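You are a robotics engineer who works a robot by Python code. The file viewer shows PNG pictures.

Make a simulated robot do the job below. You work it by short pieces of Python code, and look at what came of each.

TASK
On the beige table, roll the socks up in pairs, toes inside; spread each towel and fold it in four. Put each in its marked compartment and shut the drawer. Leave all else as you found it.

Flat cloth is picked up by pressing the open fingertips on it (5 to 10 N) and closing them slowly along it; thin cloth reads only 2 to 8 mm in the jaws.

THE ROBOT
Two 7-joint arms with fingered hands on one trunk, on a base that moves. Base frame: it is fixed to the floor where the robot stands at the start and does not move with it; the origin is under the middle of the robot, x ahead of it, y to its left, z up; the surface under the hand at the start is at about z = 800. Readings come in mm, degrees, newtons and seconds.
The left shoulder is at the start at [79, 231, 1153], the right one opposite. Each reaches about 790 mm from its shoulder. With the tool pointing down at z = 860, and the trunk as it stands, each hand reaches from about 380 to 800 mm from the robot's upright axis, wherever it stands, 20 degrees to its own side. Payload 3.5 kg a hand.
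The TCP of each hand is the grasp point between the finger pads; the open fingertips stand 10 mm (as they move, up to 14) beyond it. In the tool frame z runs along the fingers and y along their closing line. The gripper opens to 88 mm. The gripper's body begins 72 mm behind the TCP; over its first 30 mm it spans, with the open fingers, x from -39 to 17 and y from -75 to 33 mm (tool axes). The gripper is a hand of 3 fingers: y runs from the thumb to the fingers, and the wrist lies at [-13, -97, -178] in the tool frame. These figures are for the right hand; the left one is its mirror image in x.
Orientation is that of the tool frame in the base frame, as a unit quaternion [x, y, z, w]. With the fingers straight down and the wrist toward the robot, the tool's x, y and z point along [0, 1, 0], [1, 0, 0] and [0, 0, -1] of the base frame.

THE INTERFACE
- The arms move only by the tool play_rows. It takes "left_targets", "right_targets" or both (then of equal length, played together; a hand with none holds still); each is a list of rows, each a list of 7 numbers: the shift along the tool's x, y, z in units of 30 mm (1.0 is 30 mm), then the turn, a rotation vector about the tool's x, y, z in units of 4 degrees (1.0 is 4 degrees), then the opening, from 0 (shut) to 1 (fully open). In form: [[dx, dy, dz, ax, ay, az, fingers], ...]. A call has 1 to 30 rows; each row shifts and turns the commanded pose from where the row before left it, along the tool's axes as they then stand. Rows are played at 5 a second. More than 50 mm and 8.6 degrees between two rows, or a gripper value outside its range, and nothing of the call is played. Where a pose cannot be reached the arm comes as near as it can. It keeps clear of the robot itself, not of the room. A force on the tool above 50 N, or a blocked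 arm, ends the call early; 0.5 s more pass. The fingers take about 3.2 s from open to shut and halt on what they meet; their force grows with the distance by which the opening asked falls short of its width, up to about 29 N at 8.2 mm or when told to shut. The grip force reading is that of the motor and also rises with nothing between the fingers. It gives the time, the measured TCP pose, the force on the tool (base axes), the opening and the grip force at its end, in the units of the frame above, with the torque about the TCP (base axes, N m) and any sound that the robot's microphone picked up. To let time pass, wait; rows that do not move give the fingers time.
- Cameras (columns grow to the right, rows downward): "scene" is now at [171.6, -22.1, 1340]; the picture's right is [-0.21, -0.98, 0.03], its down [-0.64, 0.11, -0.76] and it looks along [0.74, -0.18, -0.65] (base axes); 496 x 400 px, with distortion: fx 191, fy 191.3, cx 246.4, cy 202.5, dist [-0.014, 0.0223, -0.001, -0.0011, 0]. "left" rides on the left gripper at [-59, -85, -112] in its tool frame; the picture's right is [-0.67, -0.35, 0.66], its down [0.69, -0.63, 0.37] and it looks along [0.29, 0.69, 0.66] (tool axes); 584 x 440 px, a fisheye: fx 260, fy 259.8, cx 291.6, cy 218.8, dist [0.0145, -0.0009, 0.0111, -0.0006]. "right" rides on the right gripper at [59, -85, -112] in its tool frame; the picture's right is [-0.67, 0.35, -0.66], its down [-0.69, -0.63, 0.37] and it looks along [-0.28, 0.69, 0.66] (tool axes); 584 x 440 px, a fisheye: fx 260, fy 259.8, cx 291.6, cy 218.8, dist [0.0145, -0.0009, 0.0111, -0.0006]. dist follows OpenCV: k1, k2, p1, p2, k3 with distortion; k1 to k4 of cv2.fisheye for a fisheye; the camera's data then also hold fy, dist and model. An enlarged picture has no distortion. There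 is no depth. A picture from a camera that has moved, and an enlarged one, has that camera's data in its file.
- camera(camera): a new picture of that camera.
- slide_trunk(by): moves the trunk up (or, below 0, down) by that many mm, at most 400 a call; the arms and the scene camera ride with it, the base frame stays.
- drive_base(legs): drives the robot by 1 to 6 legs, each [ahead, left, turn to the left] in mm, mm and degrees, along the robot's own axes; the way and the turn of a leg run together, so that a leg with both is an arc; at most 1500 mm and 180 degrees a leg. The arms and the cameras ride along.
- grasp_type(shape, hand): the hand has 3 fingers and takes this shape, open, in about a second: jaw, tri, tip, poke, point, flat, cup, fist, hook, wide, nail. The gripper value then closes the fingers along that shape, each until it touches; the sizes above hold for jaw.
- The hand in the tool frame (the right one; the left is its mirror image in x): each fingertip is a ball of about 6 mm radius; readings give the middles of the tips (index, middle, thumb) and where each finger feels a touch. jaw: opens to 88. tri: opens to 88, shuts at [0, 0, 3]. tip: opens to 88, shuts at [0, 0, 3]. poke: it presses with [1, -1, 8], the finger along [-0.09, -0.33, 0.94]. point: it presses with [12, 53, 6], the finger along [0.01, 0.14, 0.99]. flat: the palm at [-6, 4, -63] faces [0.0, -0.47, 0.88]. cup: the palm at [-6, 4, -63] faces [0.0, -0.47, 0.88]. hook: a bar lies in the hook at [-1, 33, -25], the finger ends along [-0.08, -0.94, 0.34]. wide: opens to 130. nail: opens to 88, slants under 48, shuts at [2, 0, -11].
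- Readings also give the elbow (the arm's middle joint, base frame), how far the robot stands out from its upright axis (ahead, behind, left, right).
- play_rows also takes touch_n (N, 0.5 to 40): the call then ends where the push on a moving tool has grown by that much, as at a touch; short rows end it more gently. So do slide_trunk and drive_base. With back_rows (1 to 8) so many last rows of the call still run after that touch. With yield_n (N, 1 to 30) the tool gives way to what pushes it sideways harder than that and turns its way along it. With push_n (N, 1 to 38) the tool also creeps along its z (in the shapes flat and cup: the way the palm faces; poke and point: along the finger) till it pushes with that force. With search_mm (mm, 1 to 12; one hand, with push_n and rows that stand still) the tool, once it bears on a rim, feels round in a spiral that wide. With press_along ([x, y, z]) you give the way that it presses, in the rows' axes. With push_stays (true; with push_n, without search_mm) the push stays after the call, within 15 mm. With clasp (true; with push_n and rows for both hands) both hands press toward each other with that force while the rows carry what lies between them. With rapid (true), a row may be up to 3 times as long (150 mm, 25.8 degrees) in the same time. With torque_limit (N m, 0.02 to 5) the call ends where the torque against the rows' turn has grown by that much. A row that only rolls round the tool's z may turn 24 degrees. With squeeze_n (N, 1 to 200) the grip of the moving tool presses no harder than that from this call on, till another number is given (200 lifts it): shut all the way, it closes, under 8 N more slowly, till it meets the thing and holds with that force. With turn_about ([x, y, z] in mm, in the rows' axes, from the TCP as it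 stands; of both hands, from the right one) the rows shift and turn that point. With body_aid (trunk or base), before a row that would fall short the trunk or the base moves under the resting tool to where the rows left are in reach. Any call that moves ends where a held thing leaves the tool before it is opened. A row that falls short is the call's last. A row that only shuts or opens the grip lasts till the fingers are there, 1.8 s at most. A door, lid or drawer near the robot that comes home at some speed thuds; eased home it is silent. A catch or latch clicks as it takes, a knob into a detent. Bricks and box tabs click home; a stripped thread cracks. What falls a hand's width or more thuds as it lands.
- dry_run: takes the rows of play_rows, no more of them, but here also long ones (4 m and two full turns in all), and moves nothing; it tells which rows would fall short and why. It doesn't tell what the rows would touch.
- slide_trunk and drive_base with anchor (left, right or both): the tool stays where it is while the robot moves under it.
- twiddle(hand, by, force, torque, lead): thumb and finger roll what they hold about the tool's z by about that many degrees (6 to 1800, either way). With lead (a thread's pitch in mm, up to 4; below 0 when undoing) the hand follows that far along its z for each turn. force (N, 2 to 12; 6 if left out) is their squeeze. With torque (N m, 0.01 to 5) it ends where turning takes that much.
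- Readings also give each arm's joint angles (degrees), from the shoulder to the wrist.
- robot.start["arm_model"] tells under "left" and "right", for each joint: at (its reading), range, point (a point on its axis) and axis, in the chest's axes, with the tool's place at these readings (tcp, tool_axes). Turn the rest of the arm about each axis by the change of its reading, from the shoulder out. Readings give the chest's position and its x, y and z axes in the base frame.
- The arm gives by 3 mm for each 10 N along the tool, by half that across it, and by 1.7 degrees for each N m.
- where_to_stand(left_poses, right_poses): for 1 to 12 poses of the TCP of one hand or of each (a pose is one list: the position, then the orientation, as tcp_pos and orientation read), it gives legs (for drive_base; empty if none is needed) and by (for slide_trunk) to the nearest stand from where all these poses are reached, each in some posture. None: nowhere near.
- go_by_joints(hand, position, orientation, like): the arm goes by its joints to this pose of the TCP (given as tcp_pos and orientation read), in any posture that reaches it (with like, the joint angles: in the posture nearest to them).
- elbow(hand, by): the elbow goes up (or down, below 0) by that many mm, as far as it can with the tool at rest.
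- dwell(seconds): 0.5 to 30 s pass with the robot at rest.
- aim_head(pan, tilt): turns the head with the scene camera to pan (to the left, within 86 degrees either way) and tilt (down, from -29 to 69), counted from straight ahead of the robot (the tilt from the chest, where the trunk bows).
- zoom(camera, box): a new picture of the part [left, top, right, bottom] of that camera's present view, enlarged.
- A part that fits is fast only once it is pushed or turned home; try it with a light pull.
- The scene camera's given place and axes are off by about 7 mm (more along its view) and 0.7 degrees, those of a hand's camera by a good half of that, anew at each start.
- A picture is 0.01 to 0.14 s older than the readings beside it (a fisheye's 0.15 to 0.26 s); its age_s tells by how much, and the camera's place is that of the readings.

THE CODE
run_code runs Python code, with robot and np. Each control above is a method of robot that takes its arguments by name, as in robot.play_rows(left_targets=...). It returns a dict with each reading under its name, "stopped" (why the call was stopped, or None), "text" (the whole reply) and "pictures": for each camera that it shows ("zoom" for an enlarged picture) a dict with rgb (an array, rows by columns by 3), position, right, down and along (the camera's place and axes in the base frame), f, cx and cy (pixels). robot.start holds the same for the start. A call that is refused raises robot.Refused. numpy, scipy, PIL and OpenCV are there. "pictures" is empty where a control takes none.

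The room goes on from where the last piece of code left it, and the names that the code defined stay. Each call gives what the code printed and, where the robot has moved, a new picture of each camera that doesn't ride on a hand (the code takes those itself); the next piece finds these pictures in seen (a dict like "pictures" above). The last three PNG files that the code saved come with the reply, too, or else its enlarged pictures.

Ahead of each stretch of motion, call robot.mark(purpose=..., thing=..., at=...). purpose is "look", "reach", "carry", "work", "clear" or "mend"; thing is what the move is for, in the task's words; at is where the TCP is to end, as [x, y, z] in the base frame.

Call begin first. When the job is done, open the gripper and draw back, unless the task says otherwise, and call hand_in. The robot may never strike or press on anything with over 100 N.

Request:
begin()

```text
The code runs in /workdir/runs/start0.
clock: 0.0
left_tcp_pos: [560.5, -19.1, 1154.0]
left_orientation: [0.707, 0.707, 0.0, -0.001]
left_ft_force: [0.0, 0.0, 0.0]
left_moment: [0.0, 0.0, 0.0]
left_width: 87.6
left_grasp_force: 0.1
left_shape: jaw
left_fingertips: [[-4.9, 49.1, 2.4], [8.9, 49.4, 3.0], [-0.3, -49.9, 0.5]]
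left_joint angles: [122.9, 37.1, -78.2, 81.0, 112.8, -101.4, 103.0]
left_elbow: [347.0, 255.0, 1291.0]
right_tcp_pos: [345.7, -377.5, 944.1]
right_orientation: [0.706, 0.708, -0.001, 0.0]
right_ft_force: [0.0, 0.0, 0.0]
right_moment: [0.0, 0.0, 0.0]
right_width: 87.6
right_grasp_force: 0.0
right_shape: jaw
right_fingertips: [[5.0, 49.1, 1.6], [-9.0, 50.1, 3.3], [0.5, -50.4, 1.1]]
right_joint angles: [14.1, 142.8, -38.6, 144.2, 24.8, -17.3, 116.0]
right_elbow: [82.0, -436.0, 1355.1]
trunk travel left (down, up): [-209.0, 245.0]
robot x, y, heading: [-1.6, 1.2, 0.1]
stands out: [620.0, 230.0, 320.0, 510.0]
chest position: [21.2, -1.4, 1131.4]
chest axes: [[0.9868, 0.0002, -0.1619], [0.0, 1.0, 0.0013], [0.1619, -0.0013, 0.9868]]
head pan, tilt: [-12.1, 31.5]
at 0 s; pictures: scene
```

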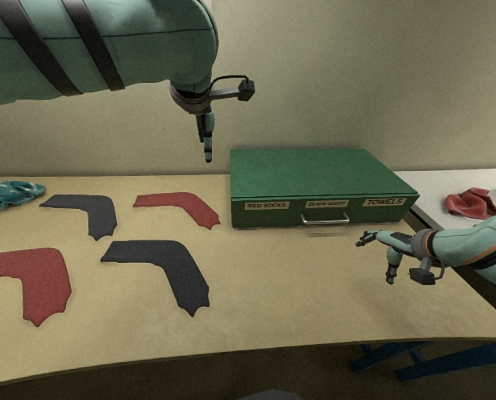

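```python
import json
def show(d):
    for k,v in d.items():
        if k=='pictures':
            for c,p in v.items(): print(c,{a:(b if a!='rgb' else b.shape) for a,b in p.items()})
        elif k!='text': print(k,v)
show(robot.start)
print([m for m in dir(robot) if not m.startswith('_')])
r=robot.zoom(camera='scene',box=[220,130,440,270])
show(r)
r=robot.zoom(camera='scene',box=[0,150,240,350])
```

```text
stopped None
clock 0.0
left_tcp_pos [560.5, -19.1, 1154.0]
left_orientation [0.707, 0.707, 0.0, -0.001]
left_ft_force [0.0, 0.0, 0.0]
left_moment [0.0, 0.0, 0.0]
left_width 87.6
left_grasp_force 0.1
left_shape jaw
left_fingertips [[-4.9, 49.1, 2.4], [8.9, 49.4, 3.0], [-0.3, -49.9, 0.5]]
left_joint angles [122.9, 37.1, -78.2, 81.0, 112.8, -101.4, 103.0]
left_elbow [347.0, 255.0, 1291.0]
right_tcp_pos [345.7, -377.5, 944.1]
right_orientation [0.706, 0.708, -0.001, 0.0]
right_ft_force [0.0, 0.0, 0.0]
right_moment [0.0, 0.0, 0.0]
right_width 87.6
right_grasp_force 0.0
right_shape jaw
right_fingertips [[5.0, 49.1, 1.6], [-9.0, 50.1, 3.3], [0.5, -50.4, 1.1]]
right_joint angles [14.1, 142.8, -38.6, 144.2, 24.8, -17.3, 116.0]
right_elbow [82.0, -436.0, 1355.1]
trunk travel left (down, up) [-209.0, 245.0]
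robot x, y, heading [-1.6, 1.2, 0.1]
stands out [620.0, 230.0, 320.0, 510.0]
chest position [21.2, -1.4, 1131.4]
chest axes [[0.9868, 0.0002, -0.1619], [0.0, 1.0, 0.0013], [0.1619, -0.0013, 0.9868]]
head pan, tilt [-12.1, 31.5]
scene {'position': array([ 171.6,  -22.1, 1340. ]), 'right': array([-0.2076, -0.9777,  0.0328]), 'down': array([-0.6421,  0.1109, -0.7585]), 'along': array([ 0.7379, -0.1786, -0.6508]), 'f': 191.0, 'cx': 246.4, 'cy': 202.5, 'fy': 191.3, 'dist': array([-0.014 ,  0.0223, -0.001 , -0.0011,  0.    ]), 'model': 'radial', 'age_s': 0.032, 'rgb': (400, 496, 3)}
right {'position': array([ 260.8, -317.9, 1057.2]), 'right': array([ 0.3509, -0.6685,  0.6558]), 'down': array([-0.6281, -0.6874, -0.3646]), 'along': array([ 0.6945, -0.284 , -0.6611]), 'f': 260.0, 'cx': 291.6, 'cy': 218.8, 'fy': 259.8, 'dist': array([ 0.0145, -0.0009,  0.0111, -0.0006]), 'model': 'fisheye', 'age_s': 0.19, 'rgb': (440, 584, 3)}
left {'position': array([ 476.3,  -77. , 1265.2]), 'right': array([-0.3486, -0.6686, -0.6569]), 'down': array([-0.6298,  0.6861, -0.3641]), 'along': array([ 0.6941,  0.2868, -0.6603]), 'f': 260.0, 'cx': 291.6, 'cy': 218.8, 'fy': 259.8, 'dist': array([ 0.0145, -0.0009,  0.0111, -0.0006]), 'model': 'fisheye', 'age_s': 0.2, 'rgb': (440, 584, 3)}
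arm_model {'left': {'at': [122.85, 37.09, -78.17, 80.96, 112.77, -101.45, 103.05], 'range': [[-66.0, 170.0], [-23.0, 147.0], [-147.0, 147.0], [2.0, 144.0], [-164.0, 164.0], [-164.0, 164.0], [-172.0, 172.0]], 'point': [[36.7, 174.4, 0.6], [53.4, 232.8, 29.9], [124.6, 248.6, 83.2], [295.6, 257.1, 209.5], [343.8, 180.2, 240.5], [400.2, -3.3, 271.4], [440.0, -3.3, 233.5]], 'axis': [[0.0006, -0.9557, -0.2943], [-0.5448, -0.2471, 0.8013], [-0.7883, -0.175, -0.5899], [0.5919, 0.0464, -0.8047], [-0.29, 0.9438, -0.1588], [-0.9439, 0.1951, -0.2665], [-0.7244, 0.0008, 0.6894]], 'slides': [False, False, False, False, False, False, False], 'tcp': [524.9, -16.1, 111.9], 'tool_axes': [[-0.0001, 1.0, -0.0012], [0.9865, 0.0003, 0.1636], [0.1636, -0.0012, -0.9865]]}, 'right': {'at': [14.1, 142.81, -38.6, 144.16, 24.76, -17.32, 116.03], 'range': [[-66.0, 170.0], [-23.0, 147.0], [-147.0, 147.0], [2.0, 144.0], [-164.0, 164.0], [-164.0, 164.0], [-172.0, 172.0]], 'point': [[36.6, -171.6, 1.0], [41.5, -238.8, 1.7], [28.4, -293.8, 72.2], [23.5, -434.7, 231.5], [99.7, -433.5, 173.2], [222.8, -387.2, 30.0], [262.6, -387.4, -7.9]], 'axis': [[-0.001, -0.955, 0.2967], [-0.9692, -0.0721, -0.2353], [-0.1442, -0.6087, 0.7802], [0.4488, 0.6625, 0.5998], [0.6333, 0.2377, -0.7365], [0.8983, 0.3822, 0.2167], [0.7241, -0.0022, -0.6897]], 'slides': [False, False, False, False, False, False, False], 'tcp': [347.3, -375.1, -129.7], 'tool_axes': [[-0.0014, 1.0, -0.0047], [0.9866, 0.0021, 0.1632], [0.1632, -0.0044, -0.9866]]}}
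['Refused', 'start']
stopped None
2.26 times; it has an f, cx and cy of its own 
zoom {'position': array([ 171.6,  -22.1, 1340. ]), 'right': array([-0.2076, -0.9777,  0.0328]), 'down': array([-0.6421,  0.1109, -0.7585]), 'along': array([ 0.7379, -0.1786, -0.6508]), 'f': 432.6, 'cx': 59.8, 'cy': 202.4, 'age_s': 0.032, 'rgb': (394, 496, 3)}
at 0 s; pictures: 002_zoom.png, 003_zoom.png
```

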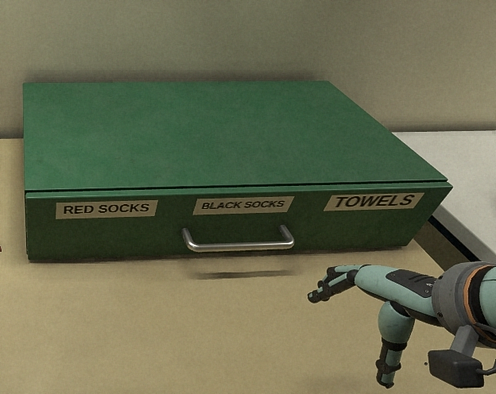

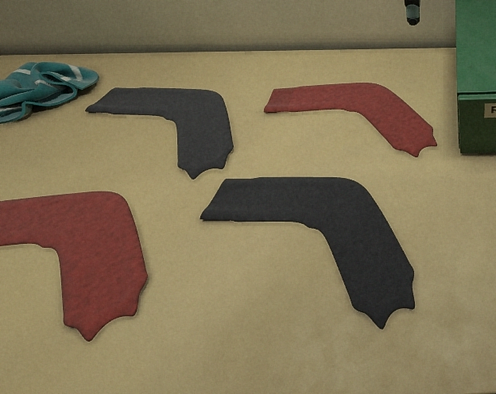

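```python
import cv2, os
from PIL import Image
from scipy.spatial.transform import Rotation as R
np.set_printoptions(precision=1,suppress=True,linewidth=160)
def ray(p,uv):
    uv=np.atleast_2d(np.array(uv,float))
    K=np.array([[p['f'],0,p['cx']],[0,p.get('fy',p['f']),p['cy']],[0,0,1]])
    m=p.get('model')
    if m=='fisheye': n=cv2.fisheye.undistortPoints(uv.reshape(-1,1,2),K,np.array(p['dist'],float)).reshape(-1,2)
    elif m=='radial': n=cv2.undistortPoints(uv.reshape(-1,1,2),K,np.array(p['dist'],float)).reshape(-1,2)
    else: n=(uv-[p['cx'],p['cy']])/p['f']
    d=n[:,:1]*p['right']+n[:,1:]*p['down']+p['along']
    return d/np.linalg.norm(d,axis=1,keepdims=True)
def onz(p,uv,z=800):
    d=ray(p,uv); o=np.array(p['position'])
    return o+d*((z-o[2])/d[:,2])[:,None]
def proj(p,X):
    X=np.atleast_2d(np.array(X,float))-p['position']
    c=np.stack([X@p['right'],X@p['down'],X@p['along']],1)
    K=np.array([[p['f'],0,p['cx']],[0,p.get('fy',p['f']),p['cy']],[0,0,1]])
    m=p.get('model')
    if m=='fisheye':
        r=np.hypot(c[:,0],c[:,1]); th=np.arctan2(r,c[:,2]); k=p['dist']
        td=th*(1+k[0]*th**2+k[1]*th**4+k[2]*th**6+k[3]*th**8)
        s=td/np.maximum(r,1e-9)
        return np.stack([K[0,0]*c[:,0]*s+K[0,2],K[1,1]*c[:,1]*s+K[1,2]],1)
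    n=c[:,:2]/np.maximum(c[:,2:],1e-3)
    if m=='radial':
        k1,k2,p1,p2,k3=p['dist']; x,y=n[:,0],n[:,1]; r2=x*x+y*y
        f=1+k1*r2+k2*r2**2+k3*r2**3
        n=np.stack([x*f+2*p1*x*y+p2*(r2+2*x*x),y*f+p1*(r2+2*y*y)+2*p2*x*y],1)
    return n*[K[0,0],K[1,1]]+[K[0,2],K[1,2]]
def ortho(p,x0,x1,y0,y1,z=800,s=1.5,grid=50,name=None,pts=None):
    # top view: up = +x, left = +y
    H=int((x1-x0)*s);W=int((y1-y0)*s)
    rr,cc=np.mgrid[0:H,0:W]
    X=np.stack([x1-rr.ravel()/s,y1-cc.ravel()/s,np.full(H*W,z)],1)
    uv=proj(p,X).astype(np.float32)
    im=cv2.remap(np.ascontiguousarray(p['rgb']),uv[:,0].reshape(H,W),uv[:,1].reshape(H,W),cv2.INTER_CUBIC)
    raw=im.copy()
    if grid:
        ov=im.copy()
        for x in np.arange(np.ceil(x0/grid)*grid,x1+1,grid):
            r=int((x1-x)*s); cv2.line(ov,(0,r),(W,r),(255,255,255),1)
        for y in np.arange(np.ceil(y0/grid)*grid,y1+1,grid):
            c=int((y1-y)*s); cv2.line(ov,(c,0),(c,H),(255,255,255),1)
        im=cv2.addWeighted(ov,0.3,im,0.7,0)
        for x in np.arange(np.ceil(x0/grid)*grid,x1+1,grid):
            cv2.putText(im,str(int(x)),(2,int((x1-x)*s)-2),0,0.4,(255,255,0),1)
        for y in np.arange(np.ceil(y0/grid)*grid,y1+1,grid):
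            cv2.putText(im,str(int(y)),(int((y1-y)*s)+2,H-4),0,0.4,(255,255,0),1)
    if pts is not None:
        for q in pts: cv2.circle(im,(int((y1-q[1])*s),int((x1-q[0])*s)),3,(0,255,0),1)
    if name: Image.fromarray(im).save(name)
    return raw
def save(p,name,k=2):
    im=Image.fromarray(p['rgb'] if isinstance(p,dict) else p); im.resize((int(im.width*k),int(im.height*k)),Image.LANCZOS).save(name)
P0=robot.start['pictures']
robot.mark(purpose='look',thing='towels and socks on the beige table',at=[560,-19,1154])
r=robot.aim_head(pan=35,tilt=35)
P1=r['pictures']
print(r['text'])
save(P1['scene'],'a.png')
save(P0['left'],'b.png',1.5);save(P0['right'],'c.png',1.5)
```

```text
clock: 1.6
left_tcp_pos: [560.6, -19.2, 1153.8]
left_orientation: [0.707, 0.707, 0.0, -0.001]
left_ft_force: [-0.7, -0.1, 0.4]
left_moment: [0.03, -0.13, -0.05]
left_width: 87.6
left_grasp_force: 0.1
left_shape: jaw
left_fingertips: [[-4.9, 49.1, 2.4], [8.9, 49.4, 3.0], [-0.3, -49.9, 0.5]]
left_joint angles: [122.9, 37.0, -78.2, 80.9, 112.8, -101.5, 103.0]
left_elbow: [347.0, 255.0, 1291.0]
right_tcp_pos: [345.4, -377.6, 944.4]
right_orientation: [0.706, 0.708, -0.001, -0.001]
right_ft_force: [-0.3, 0.0, -0.4]
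right_moment: [0.05, -0.08, 0.04]
right_width: 87.8
right_grasp_force: 0.1
right_shape: jaw
right_fingertips: [[5.0, 49.1, 1.6], [-9.0, 50.1, 3.3], [0.5, -50.4, 1.1]]
right_joint angles: [14.2, 142.9, -38.7, 144.1, 24.8, -17.1, 116.0]
right_elbow: [82.0, -436.0, 1356.0]
trunk travel left (down, up): [-209.0, 245.0]
robot x, y, heading: [-1.6, 1.2, 0.1]
stands out: [620.0, 230.0, 320.0, 510.0]
chest position: [21.2, -1.4, 1131.4]
chest axes: [[0.9868, 0.0002, -0.1619], [0.0, 1.0, 0.0012], [0.1619, -0.0012, 0.9868]]
head pan, tilt: [34.9, 35.0]
Traceback (most recent call last):
  File "code2", line 64, in <module>
    save(P1['scene'],'a.png')
         ~~^^^^^^^^^
KeyError: 'scene'
at 2 s; pictures: scene
```

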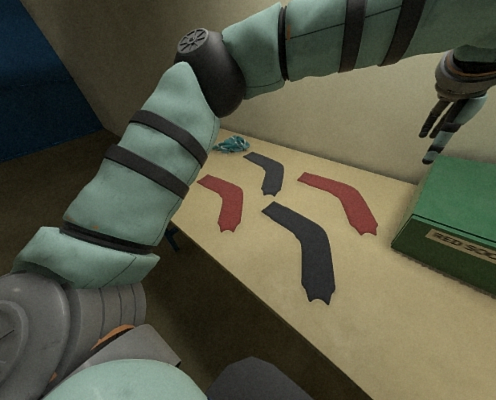

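```python
P1=robot.camera(camera='scene')['pictures']['scene']
save(P0['left'],'b.png',1.5);save(P0['right'],'c.png',1.5)
ortho(P0['scene'],200,1100,-800,1000,s=0.7,grid=100,name='a.png');
```

```text
at 2 s; pictures: b.png, c.png, a.png
```

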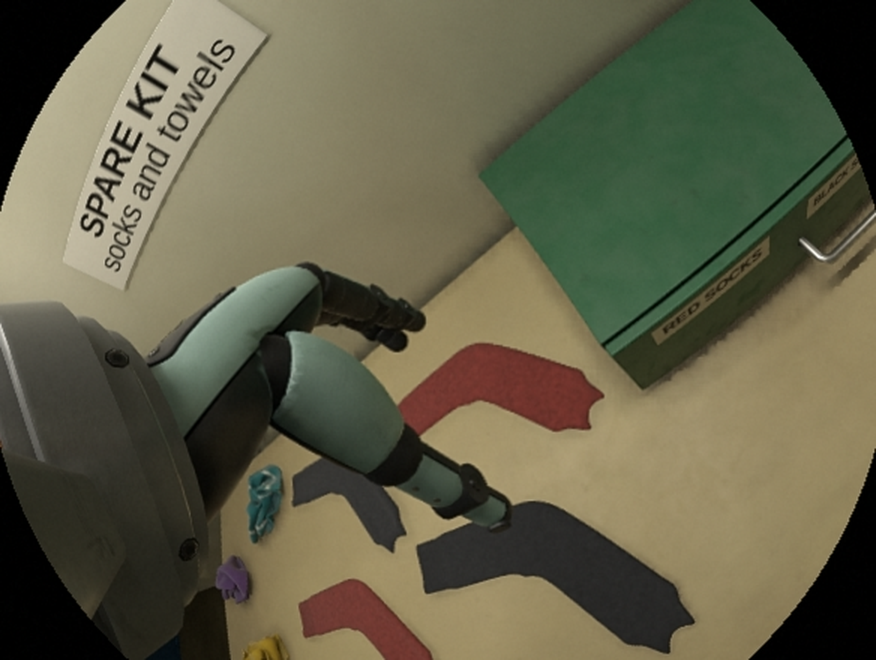

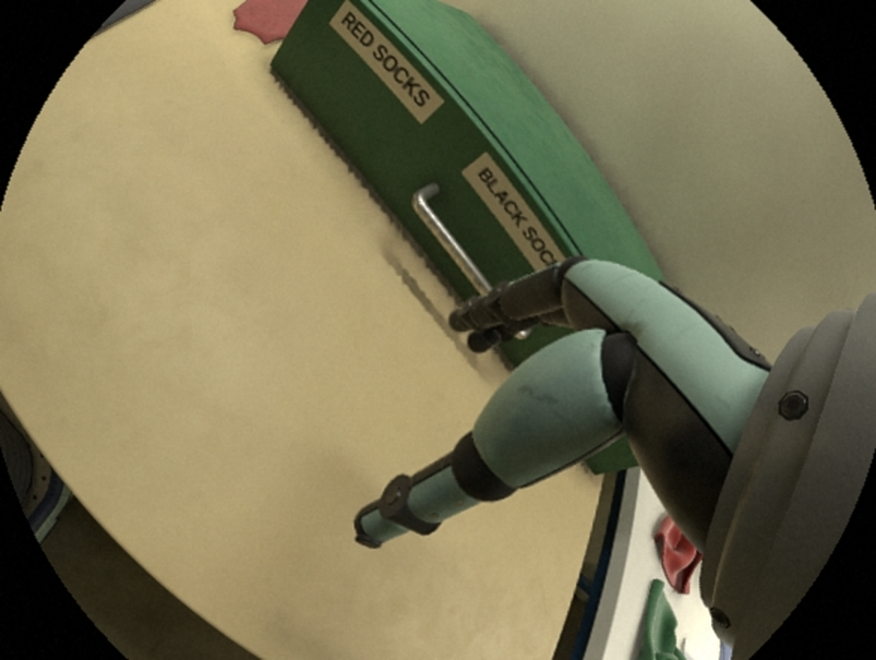

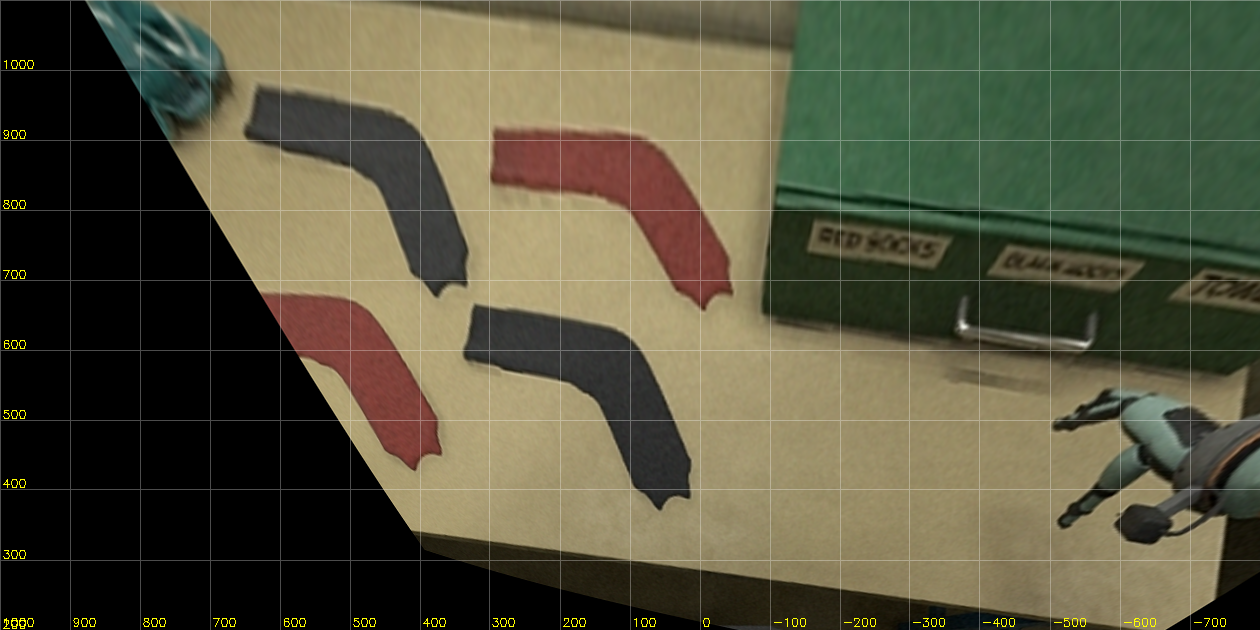

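```python
pl=robot.camera(camera='left')['pictures']['left']
ortho(pl,200,1300,-300,1500,s=0.7,grid=100,name='a.png');
ortho(P1,200,1300,-300,1500,s=0.7,grid=100,name='b.png');
z=robot.zoom(camera='left',box=[110,280,270,440])['pictures']['zoom']
save(z,'c.png',1.5)
```

```text
at 2 s; pictures: a.png, b.png, c.png
```

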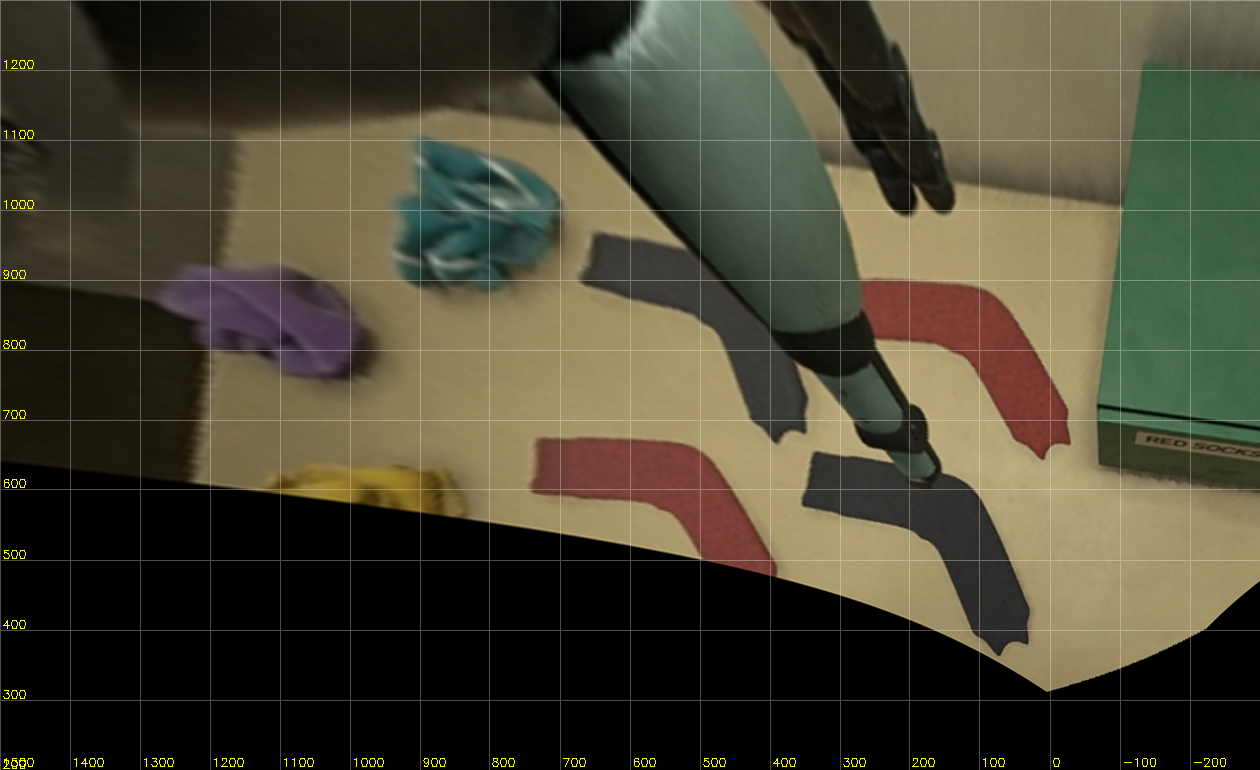

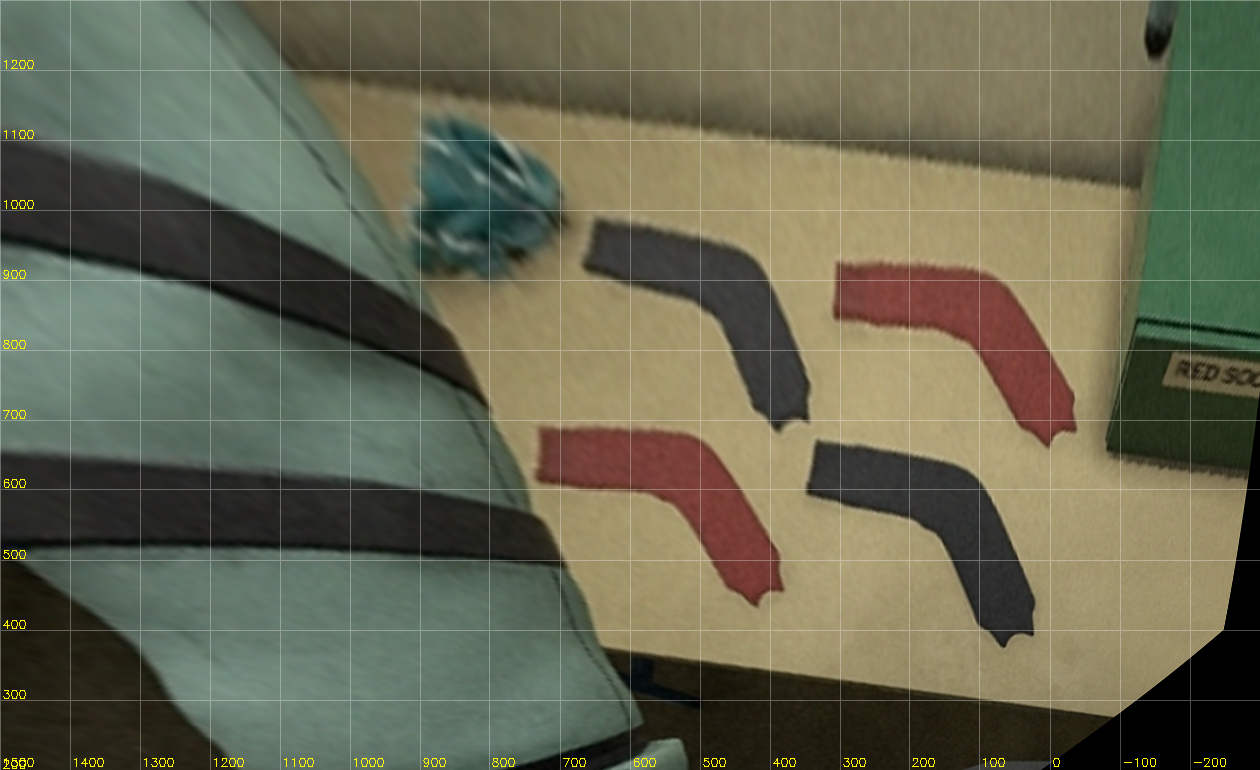

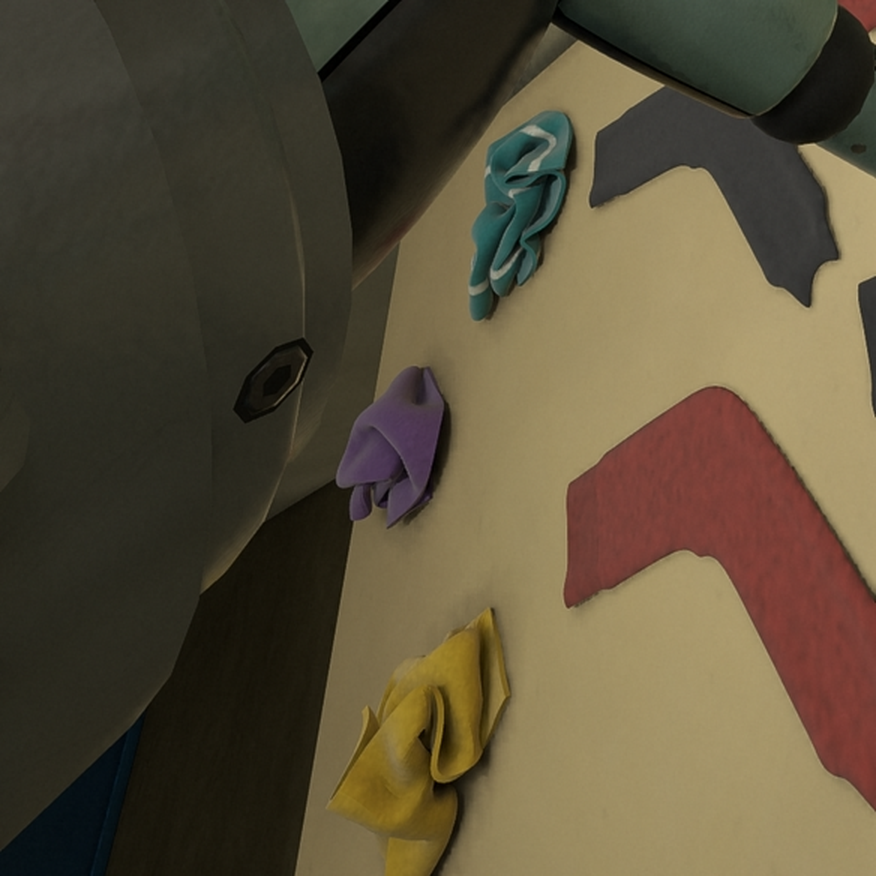

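```python
pr=robot.camera(camera='right')['pictures']['right']
def tri(obs):
    A=np.zeros((3,3));b=np.zeros(3)
    for p,uv in obs:
        d=ray(p,uv)[0];M=np.eye(3)-np.outer(d,d);A+=M;b+=M@p['position']
    X=np.linalg.solve(A,b)
    return X,[float(np.linalg.norm(np.cross(ray(p,uv)[0],X-p['position']))) for p,uv in obs]
zr=robot.zoom(camera='right',box=[230,90,390,250])['pictures']['zoom']
zl=robot.zoom(camera='left',box=[390,90,584,284])['pictures']['zoom']
print(zr['rgb'].shape,zl['rgb'].shape)
Image.fromarray(zr['rgb']).save('a.png');Image.fromarray(zl['rgb']).save('b.png')
im=P0['scene']['rgb'][130:270,220:440]
save(im,'c.png',5)
```

```text
(584, 584, 3) (584, 584, 3)
at 2 s; pictures: a.png, b.png, c.png
```

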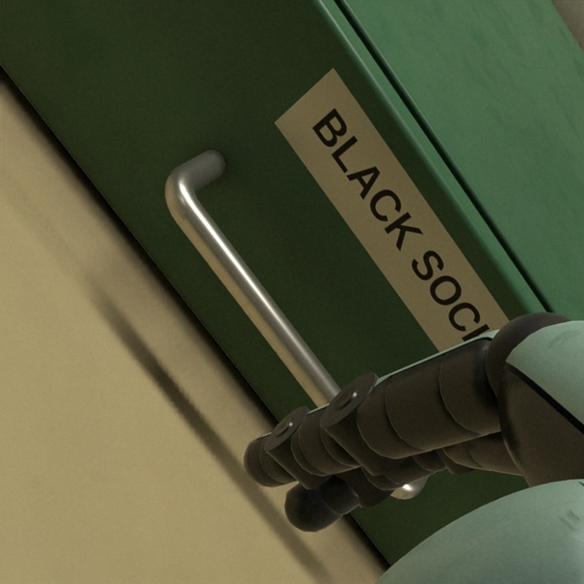

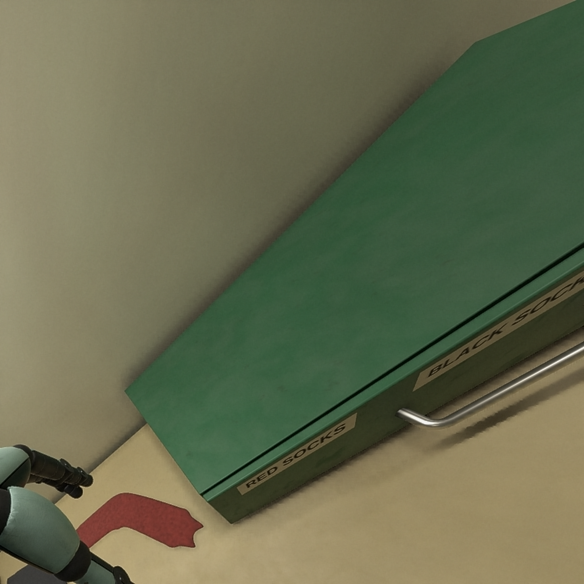

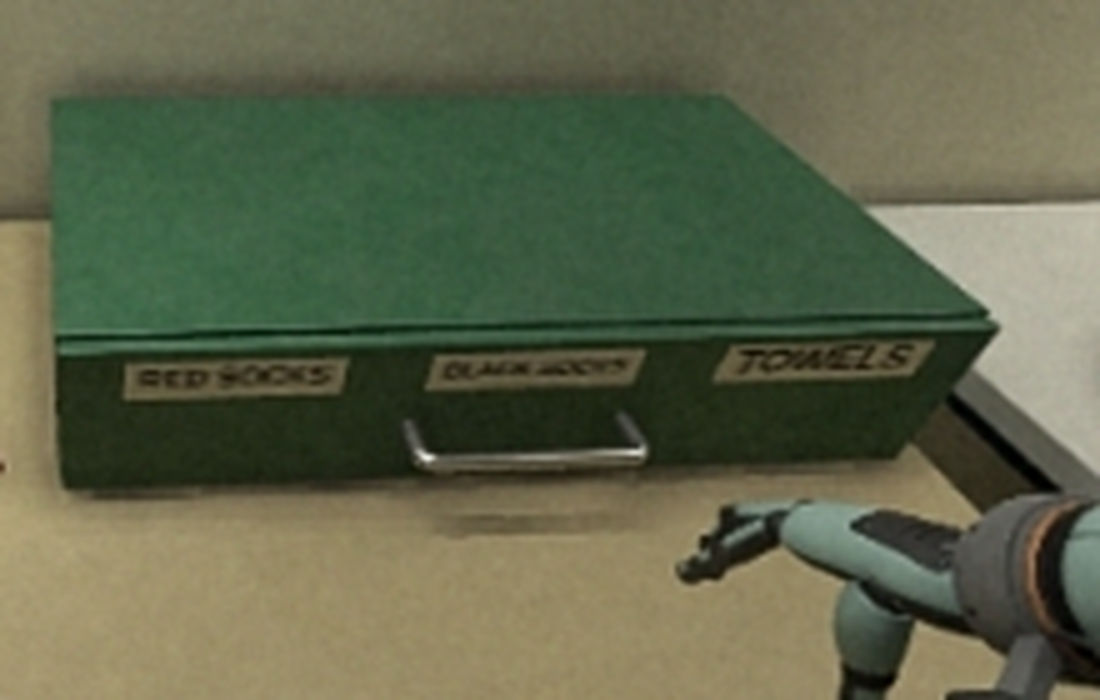

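```python
S=P0['scene']
def sc(u,v): return [220+(u+.5)/5-.5,130+(v+.5)/5-.5]
print('handle L base',tri([(S,sc(408,424)),(zr,[215,162]),(zl,[402,412])]))
print('handle L bend',tri([(S,sc(424,462)),(zr,[178,192]),(zl,[436,422])]))
print('handle R bend',tri([(S,sc(642,453)),(zr,[405,490])]))
print('top back left',tri([(S,sc(52,100)),(zl,[124,391])]))
print('top back right',tri([(S,sc(722,96)),(zl,[476,43])]))
print('top front left',tri([(S,sc(57,338)),(zl,[201,495])]))
print('bottom front left',tri([(S,sc(64,488)),(zl,[231,524]),(pr,[272/1.5,68/1.5])]))
print('label black TL',tri([(S,sc(435,355)),(zr,[334,68]),(zl,[420,373])]))
for z in (920,930,940): print(z,onz(S,[sc(57,355),sc(1000,326),sc(57,338),sc(990,315),sc(52,100),sc(722,96)],z))
print(onz(S,[sc(64,488),sc(895,458)],805))
print('table front',onz(S,[[0,383],[120,362],[248,350],[400,340],[490,337]],800))
```

```text
handle L base (array([ 601.2, -322.9,  864.7]), [10.78259208137635, 3.389532296600467, 12.003877645833523])
handle L bend (array([ 570.2, -322.5,  860.8]), [8.808827062715423, 2.1981693039401966, 8.679389235183683])
handle R bend (array([ 560.6, -494. ,  854.1]), [3.4414203342118124, 3.441420334212077])
top back left (array([ 880.5, -112.3, 1005.4]), [5.390102726680583, 5.39010272668048])
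top back right (array([ 907.7, -776.6,  939.9]), [11.715475316747387, 11.715475316747147])
top front left (array([629.3, -77. , 967.4]), [6.1594249049913845, 6.159424904991469])
bottom front left (array([637.8, -79.4, 805.9]), [10.991804387809504, 11.073010808260163, 5.431708372247657])
label black TL (array([ 602.1, -328. ,  928.9]), [9.605936503747543, 2.9010036135705572, 11.379056010078514])
920 [[ 666.4  -87.7  920. ]
 [ 580.1 -781.5  920. ]
 [ 684.6  -90.4  920. ]
 [ 592.8 -786.2  920. ]
 [1054.7 -140.7  920. ]
 [ 966.5 -840.9  920. ]]
930 [[ 654.7  -86.1  930. ]
 [ 570.4 -763.4  930. ]
 [ 672.3  -88.8  930. ]
 [ 582.8 -768.   930. ]
 [1033.6 -137.9  930. ]
 [ 947.6 -821.4  930. ]]
940 [[ 642.9  -84.6  940. ]
 [ 560.7 -745.3  940. ]
 [ 660.1  -87.2  940. ]
 [ 572.8 -749.8  940. ]
 [1012.6 -135.1  940. ]
 [ 928.7 -801.9  940. ]]
[[ 648.9  -88.1  805. ]
 [ 560.8 -747.9  805. ]]
table front [[ 340.   410.7  800. ]
 [ 314.5  207.2  800. ]
 [ 276.2  -66.5  800. ]
 [ 224.7 -429.5  800. ]
 [ 198.3 -645.3  800. ]]
at 2 s; pictures: none, as the robot has not moved
```

```python
PHI=np.radians(-7.6)
RT=R.from_euler('z',PHI); MT=RT.as_matrix()   # table frame -> base frame
def toB(p): return np.array(p,float)@MT.T
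def toT(p): return np.array(p,float)@MT
def camT(p):
    q=dict(p)
    for k in ('position','right','down','along'): q[k]=toT(p[k])
    return q
RD=R.from_matrix(np.array([[0,1,0],[1,0,0],[0,0,-1]]).T)
def ori(yaw=0,tilt=0,roll=0):
    # yaw: direction of tool y in the table frame; tilt>0: wrist goes up and forward (top of a roll moves along +y)
    return R.from_euler('z',yaw,degrees=True)*R.from_euler('x',roll,degrees=True).inv().inv()*R.from_euler('y',tilt,degrees=True)*RD if False else R.from_euler('z',yaw,degrees=True)*R.from_euler('x',roll,degrees=True)*R.from_euler('y',tilt,degrees=True)*RD
def poseB(p,Ro): return list(map(float,toB(p)))+list(map(float,(RT*Ro).as_quat()))
print(ori(0,30).apply([0,0,1])*100)
ortho(camT(P1),250,1050,0,1000,s=1.2,grid=50,name='a.png');
for yl,yr in ((-90,22),(-45,22),(0,22)):
    for tl in (0,):
        w=robot.where_to_stand(left_poses=[poseB([851,740,810],ori(yl,tl))],right_poses=[poseB([665,465,810],ori(yr))])
        print(yl,w['text'])
```

```text
[-50.    0.  -86.6]
-90 legs: [[225.0, 525.0, 0.0], [0.0, 0.0, -30.0]]
by: -100.0
-45 legs: [[225.0, 450.0, 0.0], [0.0, 0.0, -30.0]]
by: -100.0
0 legs: [[225.0, 300.0, 0.0], [0.0, 0.0, -15.0]]
by: -100.0
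at 2 s; pictures: scene, a.png
```

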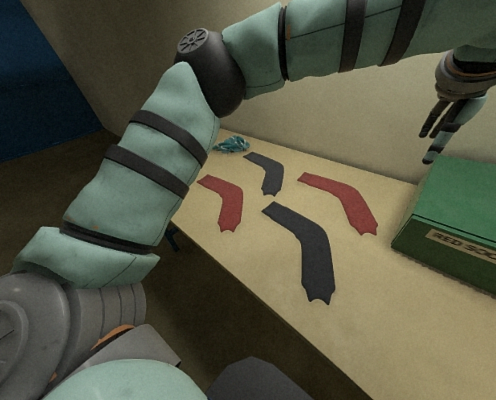

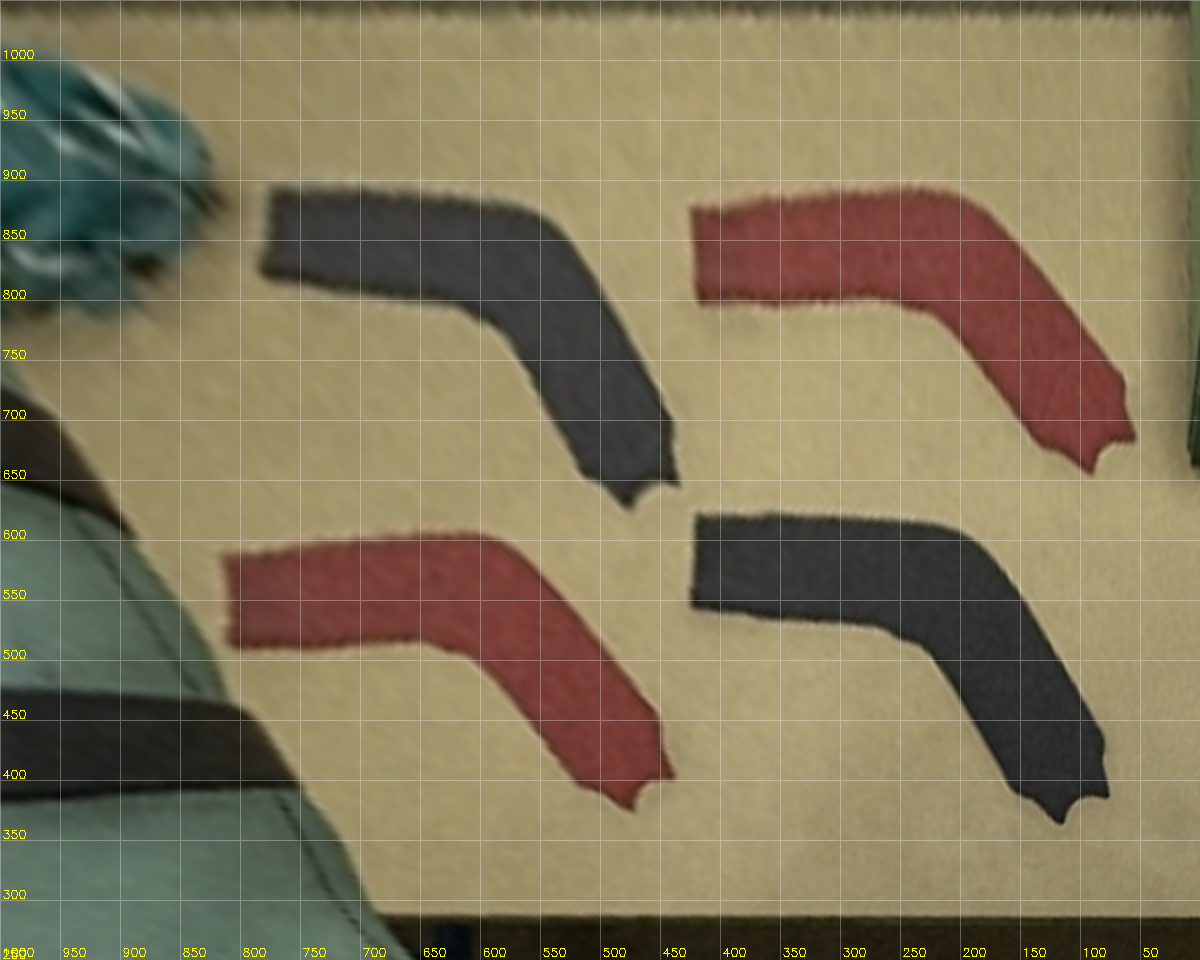

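```python
robot.mark(purpose='look',thing='room between the robot and the table',at=[560,-19,1154])
r=robot.aim_head(pan=0,tilt=55)
P2=robot.camera(camera='scene')['pictures']['scene']
save(P2,'a.png')
print({k:v for k,v in P2.items() if k!='rgb'})
```

```text
{'position': array([ 148.2,   -1.7, 1307.3]), 'right': array([-0., -1., -0.]), 'down': array([-0.9,  0. , -0.4]), 'along': array([ 0.4,  0. , -0.9]), 'f': 191.0, 'cx': 246.4, 'cy': 202.5, 'fy': 191.3, 'dist': array([-0.,  0., -0., -0.,  0.]), 'model': 'radial', 'age_s': 0.033}
at 3 s; pictures: scene, a.png
```

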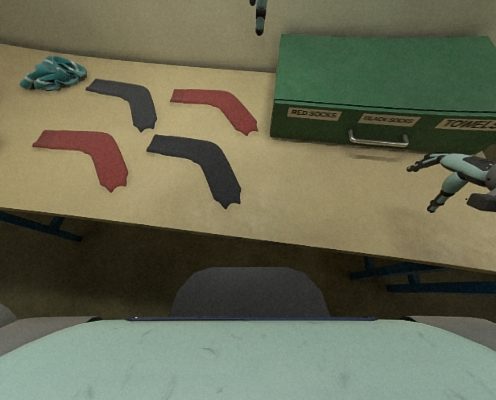

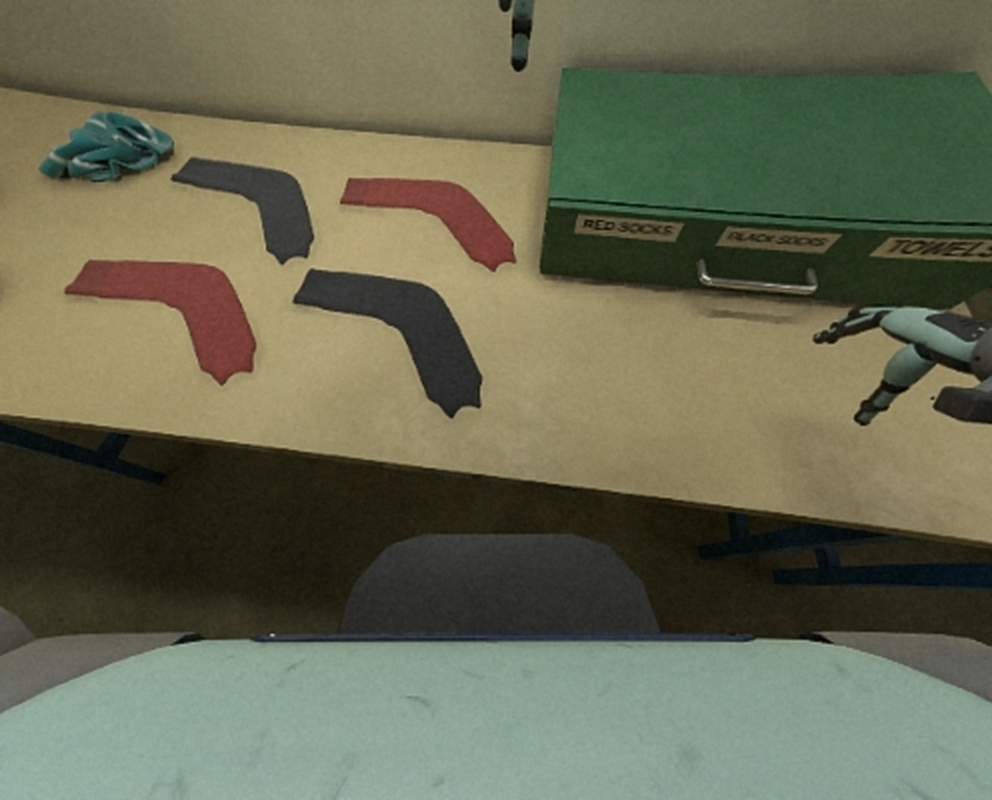

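```python
def enh(im,g=0.55): return (255*(im/255.)**g).astype(np.uint8)
a=enh(P0['scene']['rgb'][340:400,170:370]);b=enh(P1['rgb'][340:400,170:370]);c=enh(P2['rgb'][255:325,150:350])
save(np.vstack([a,b,c]),'a.png',5)
print(P1['position'])
print(toT(onz(P2,[[81,240],[350,277],[387,289]],30)))
```

```text
[ 154.    52.5 1337.1]
[[ 329.9 1170.2   30. ]
 [ 327.2 -612.2   30. ]
 [ 287.9 -826.9   30. ]]
at 3 s; pictures: a.png
```

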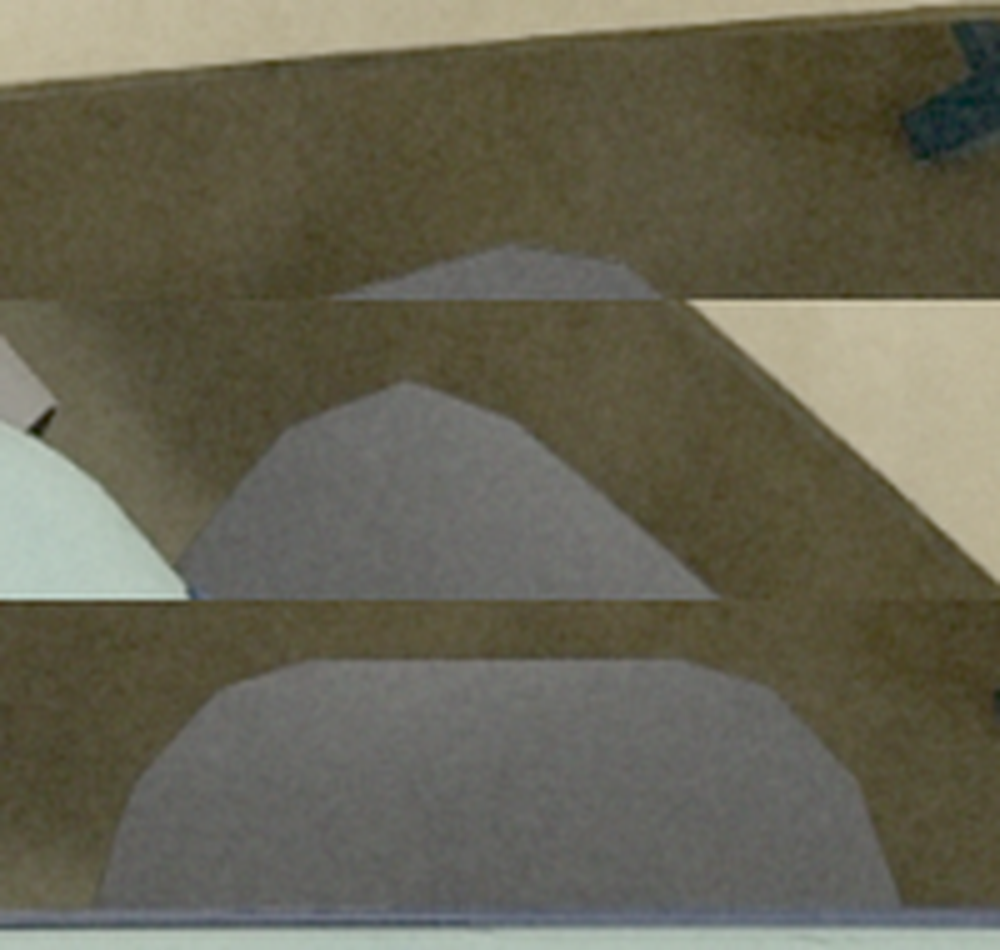

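```python
f0=lambda u,v:[170+(u+.5)/5-.5,340+(v+.5)/5-.5]
f1=lambda u,v:[170+(u+.5)/5-.5,340+(v-300+.5)/5-.5]
f2=lambda u,v:[150+(u+.5)/5-.5,255+(v-600+.5)/5-.5]
print(tri([(P1,f1(520,425)),(P2,f2(312,660))]))
print(tri([(P1,f1(407,381)),(P2,f2(222,690))]))
print(tri([(P1,f1(285,432)),(P2,f2(137,780))]))
print(tri([(P0['scene'],f0(510,245)),(P2,f2(685,660))]))
print(tri([(P0['scene'],f0(622,263)),(P2,f2(770,688))]))
```

```text
(array([209.5,  81.8, 824.6]), [1.1063827951351966, 1.1063827951351712])
(array([199. , 133.7, 786.6]), [0.5846802266534074, 0.5846802266535149])
(array([155.4, 166.2, 801.3]), [0.7019266469419564, 0.7019266469419259])
(array([201.9, -89.7, 871. ]), [0.5985706071262911, 0.5985706071262675])
(array([ 190.8, -128.9,  860.6]), [1.229584322962979, 1.2295843229630652])
at 3 s; pictures: none, as the robot has not moved
```

```python
ST={'r':r}
def cur(hand):
    r=ST['r']
    return toT(r[hand+'_tcp_pos']), RT.inv()*R.from_quat(r[hand+'_orientation'])
def row(p0,R0,p1,R1,g):
    return list(map(float,R0.inv().apply(np.array(p1,float)-p0)/30))+list(map(float,np.degrees((R0.inv()*R1).as_rotvec())/4))+[float(g)]
def rel(p,Ro):
    # pose given in the robot's own frame -> table frame at the present stand
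    x,y,h=ST['r']['robot x, y, heading']
    Rh=R.from_euler('z',h,degrees=True)
    return toT(Rh.apply(p)+[x,y,0]), RT.inv()*Rh*Ro
def dry1(hand,p,Ro):
    p0,R0=cur(hand)
    return robot.dry_run(**{hand+'_targets':[row(p0,R0,p,Ro,1)]})
for x in (740,780,820,860):
  for yaw,tl in ((0,0),(0,-20),(-45,0)):
    d=dry1('left',*rel([x,231,808],ori(yaw,tl)))
    print(x,yaw,tl,d['text'])
print(d.keys())
```

```text
740 0 0 every row is in reach
left fingertips at the last pose, as now bent (base frame): [[786.0, 230.0, 808.0], [787.0, 244.0, 807.0], [687.0, 234.0, 809.0]]
740 0 -20 every row is in reach
left fingertips at the last pose, as now bent (base frame): [[784.0, 230.0, 825.0], [785.0, 244.0, 824.0], [690.0, 234.0, 792.0]]
740 -45 0 left hand would fall short: row 1 (row 1: the arm is stretched; short by 42.0 mm and 4.0 degrees; the last pose is in reach with the trunk moved by -150.0 mm; with body_aid the robot looks for a place from which the rows are in reach)
left fingertips at the last pose, as now bent (base frame): [[768.0, 196.0, 808.0], [779.0, 206.0, 807.0], [702.0, 270.0, 809.0]]
780 0 0 left hand would fall short: row 1 (row 1: the arm is stretched; short by 48.0 mm and 0.0 degrees; the last pose is in reach with the trunk moved by -150.0 mm; with body_aid the robot looks for a place from which the rows are in reach)
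left fingertips at the last pose, as now bent (base frame): [[826.0, 230.0, 808.0], [827.0, 244.0, 807.0], [727.0, 234.0, 809.0]]
780 0 -20 every row is in reach
left fingertips at the last pose, as now bent (base frame): [[824.0, 230.0, 825.0], [825.0, 244.0, 824.0], [730.0, 234.0, 792.0]]
780 -45 0 left hand would fall short: row 1 (row 1: the arm is stretched; short by 93.0 mm and 8.0 degrees; the last pose is in reach with the trunk moved by -200.0 mm; with body_aid the robot looks for a place from which the rows are in reach)
left fingertips at the last pose, as now bent (base frame): [[808.0, 196.0, 808.0], [819.0, 206.0, 807.0], [742.0, 270.0, 809.0]]
820 0 0 left hand would fall short: row 1 (row 1: the arm is stretched; short by 109.0 mm and 0.0 degrees; the last pose is in reach with the trunk moved by -200.0 mm; with body_aid the robot looks for a place from which the rows are in reach)
left fingertips at the last pose, as now bent (base frame): [[866.0, 230.0, 808.0], [867.0, 244.0, 807.0], [767.0, 234.0, 809.0]]
820 0 -20 left hand would fall short: row 1 (row 1: the arm is stretched; short by 44.0 mm and 2.0 degrees; the last pose is in reach with the trunk moved by -100.0 mm; with body_aid the robot looks for a place from which the rows are in reach)
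left fingertips at the last pose, as now bent (base frame): [[864.0, 230.0, 825.0], [865.0, 244.0, 824.0], [770.0, 234.0, 792.0]]
820 -45 0 left hand would fall short: row 1 (row 1: the arm is stretched; short by 142.0 mm and 13.0 degrees; the last pose is in reach with the trunk moved by -200.0 mm; with body_aid the robot looks for a place from which the rows are in reach)
left fingertips at the last pose, as now bent (base frame): [[848.0, 196.0, 808.0], [859.0, 206.0, 807.0], [782.0, 270.0, 809.0]]
860 0 0 left hand would fall short: row 1 (row 1: the arm is stretched; short by 166.0 mm and 0.0 degrees; the last pose is in reach with the trunk moved by -200.0 mm; with body_aid the robot looks for a place from which the rows are in reach)
left fingertips at the last pose, as now bent (base frame): [[906.0, 230.0, 808.0], [907.0, 244.0, 807.0], [807.0, 235.0, 809.0]]
860 0 -20 left hand would fall short: row 1 (row 1: the arm is stretched; short by 101.0 mm and 4.0 degrees; the last pose is in reach with the trunk moved by -200.0 mm; with body_aid the robot looks for a place from which the rows are in reach)
left fingertips at the last pose, as now bent (base frame): [[904.0, 230.0, 825.0], [905.0, 244.0, 824.0], [810.0, 235.0, 792.0]]
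860 -45 0 left hand would fall short: row 1 (row 1: the arm is stretched; short by 190.0 mm and 16.0 degrees; no clear posture reaches the last pose from here; it does with the base 200.0 mm ahead and 0.0 to the left; with body_aid the robot looks for a place from which the rows are in reach)
left fingertips at the last pose, as now bent (base frame): [[888.0, 197.0, 808.0], [899.0, 206.0, 807.0], [822.0, 270.0, 809.0]]
dict_keys(['stopped', 'text', 'left hand would fall short', 'left fingertips at the last pose, as now bent (base frame)', 'pictures'])
at 3 s; pictures: scene
```

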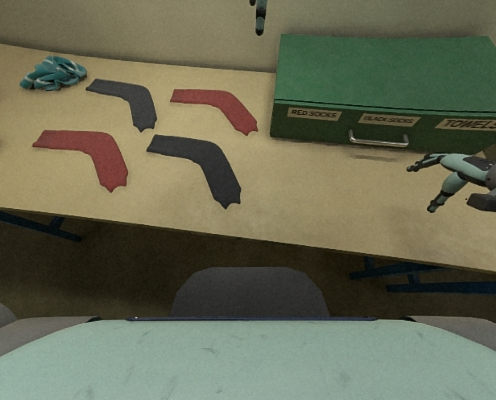

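```python
for u in (760,800,850,900,950,1000,1100,1300):
    w=robot.where_to_stand(left_poses=[poseB([u,400,810],ori(0,0))])
    L=w.get('legs')
    print(u,w['text'].replace('\n',' '), toT([L[0][0],L[0][1],0]) if L else None)
```

```text
760 legs: [[150.0, 0.0, 0.0]] by: -100.0 [148.7  19.8   0. ]
800 legs: [[150.0, 75.0, 0.0]] by: -100.0 [138.8  94.2   0. ]
850 legs: [[150.0, 75.0, 0.0], [0.0, 0.0, -15.0]] by: -100.0 [138.8  94.2   0. ]
900 legs: [[225.0, 225.0, 0.0], [0.0, 0.0, -15.0]] by: -100.0 [193.3 252.8   0. ]
950 legs: [[225.0, 225.0, 0.0], [0.0, 0.0, -15.0]] by: -100.0 [193.3 252.8   0. ]
1000 legs: [[225.0, 225.0, 0.0], [0.0, 0.0, -15.0]] by: -100.0 [193.3 252.8   0. ]
1100 legs: None by: None None
1300 legs: None by: None None
at 3 s; pictures: scene
```

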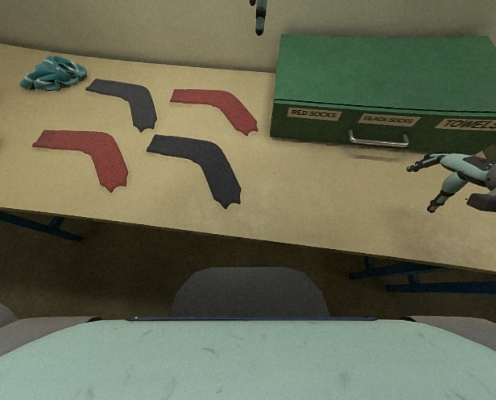

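```python
for p in ([650,300,810],[700,300,810],[720,300,810],[900,300,1100],[950,300,1100],[1000,300,1100],[1000,300,1300],[1020,300,810],[1060,300,810],[900,1500,810]):
    w=robot.where_to_stand(left_poses=[poseB(p,ori(0,0))])
    L=w.get('legs')
    print(p,w['text'].replace('\n',' '), toT([L[0][0],L[0][1],0]) if L else None)
```

```text
[650, 300, 810] legs: [] by: -100.0 None
[700, 300, 810] legs: [] by: -200.0 None
[720, 300, 810] legs: [[75.0, 0.0, 0.0]] by: -100.0 [74.3  9.9  0. ]
[900, 300, 1100] legs: [[150.0, 150.0, 0.0], [0.0, 0.0, -60.0]] by: -100.0 [128.8 168.5   0. ]
[950, 300, 1100] legs: [[150.0, 150.0, 0.0], [0.0, 0.0, -60.0]] by: -100.0 [128.8 168.5   0. ]
[1000, 300, 1100] legs: None by: None None
[1000, 300, 1300] legs: None by: None None
[1020, 300, 810] legs: [[150.0, 150.0, 0.0], [0.0, 0.0, -60.0]] by: -100.0 [128.8 168.5   0. ]
[1060, 300, 810] legs: None by: None None
[900, 1500, 810] legs: [[300.0, 975.0, 0.0], [0.0, 0.0, -30.0]] by: -100.0 [ 168.4 1006.1    0. ]
at 3 s; pictures: scene
```

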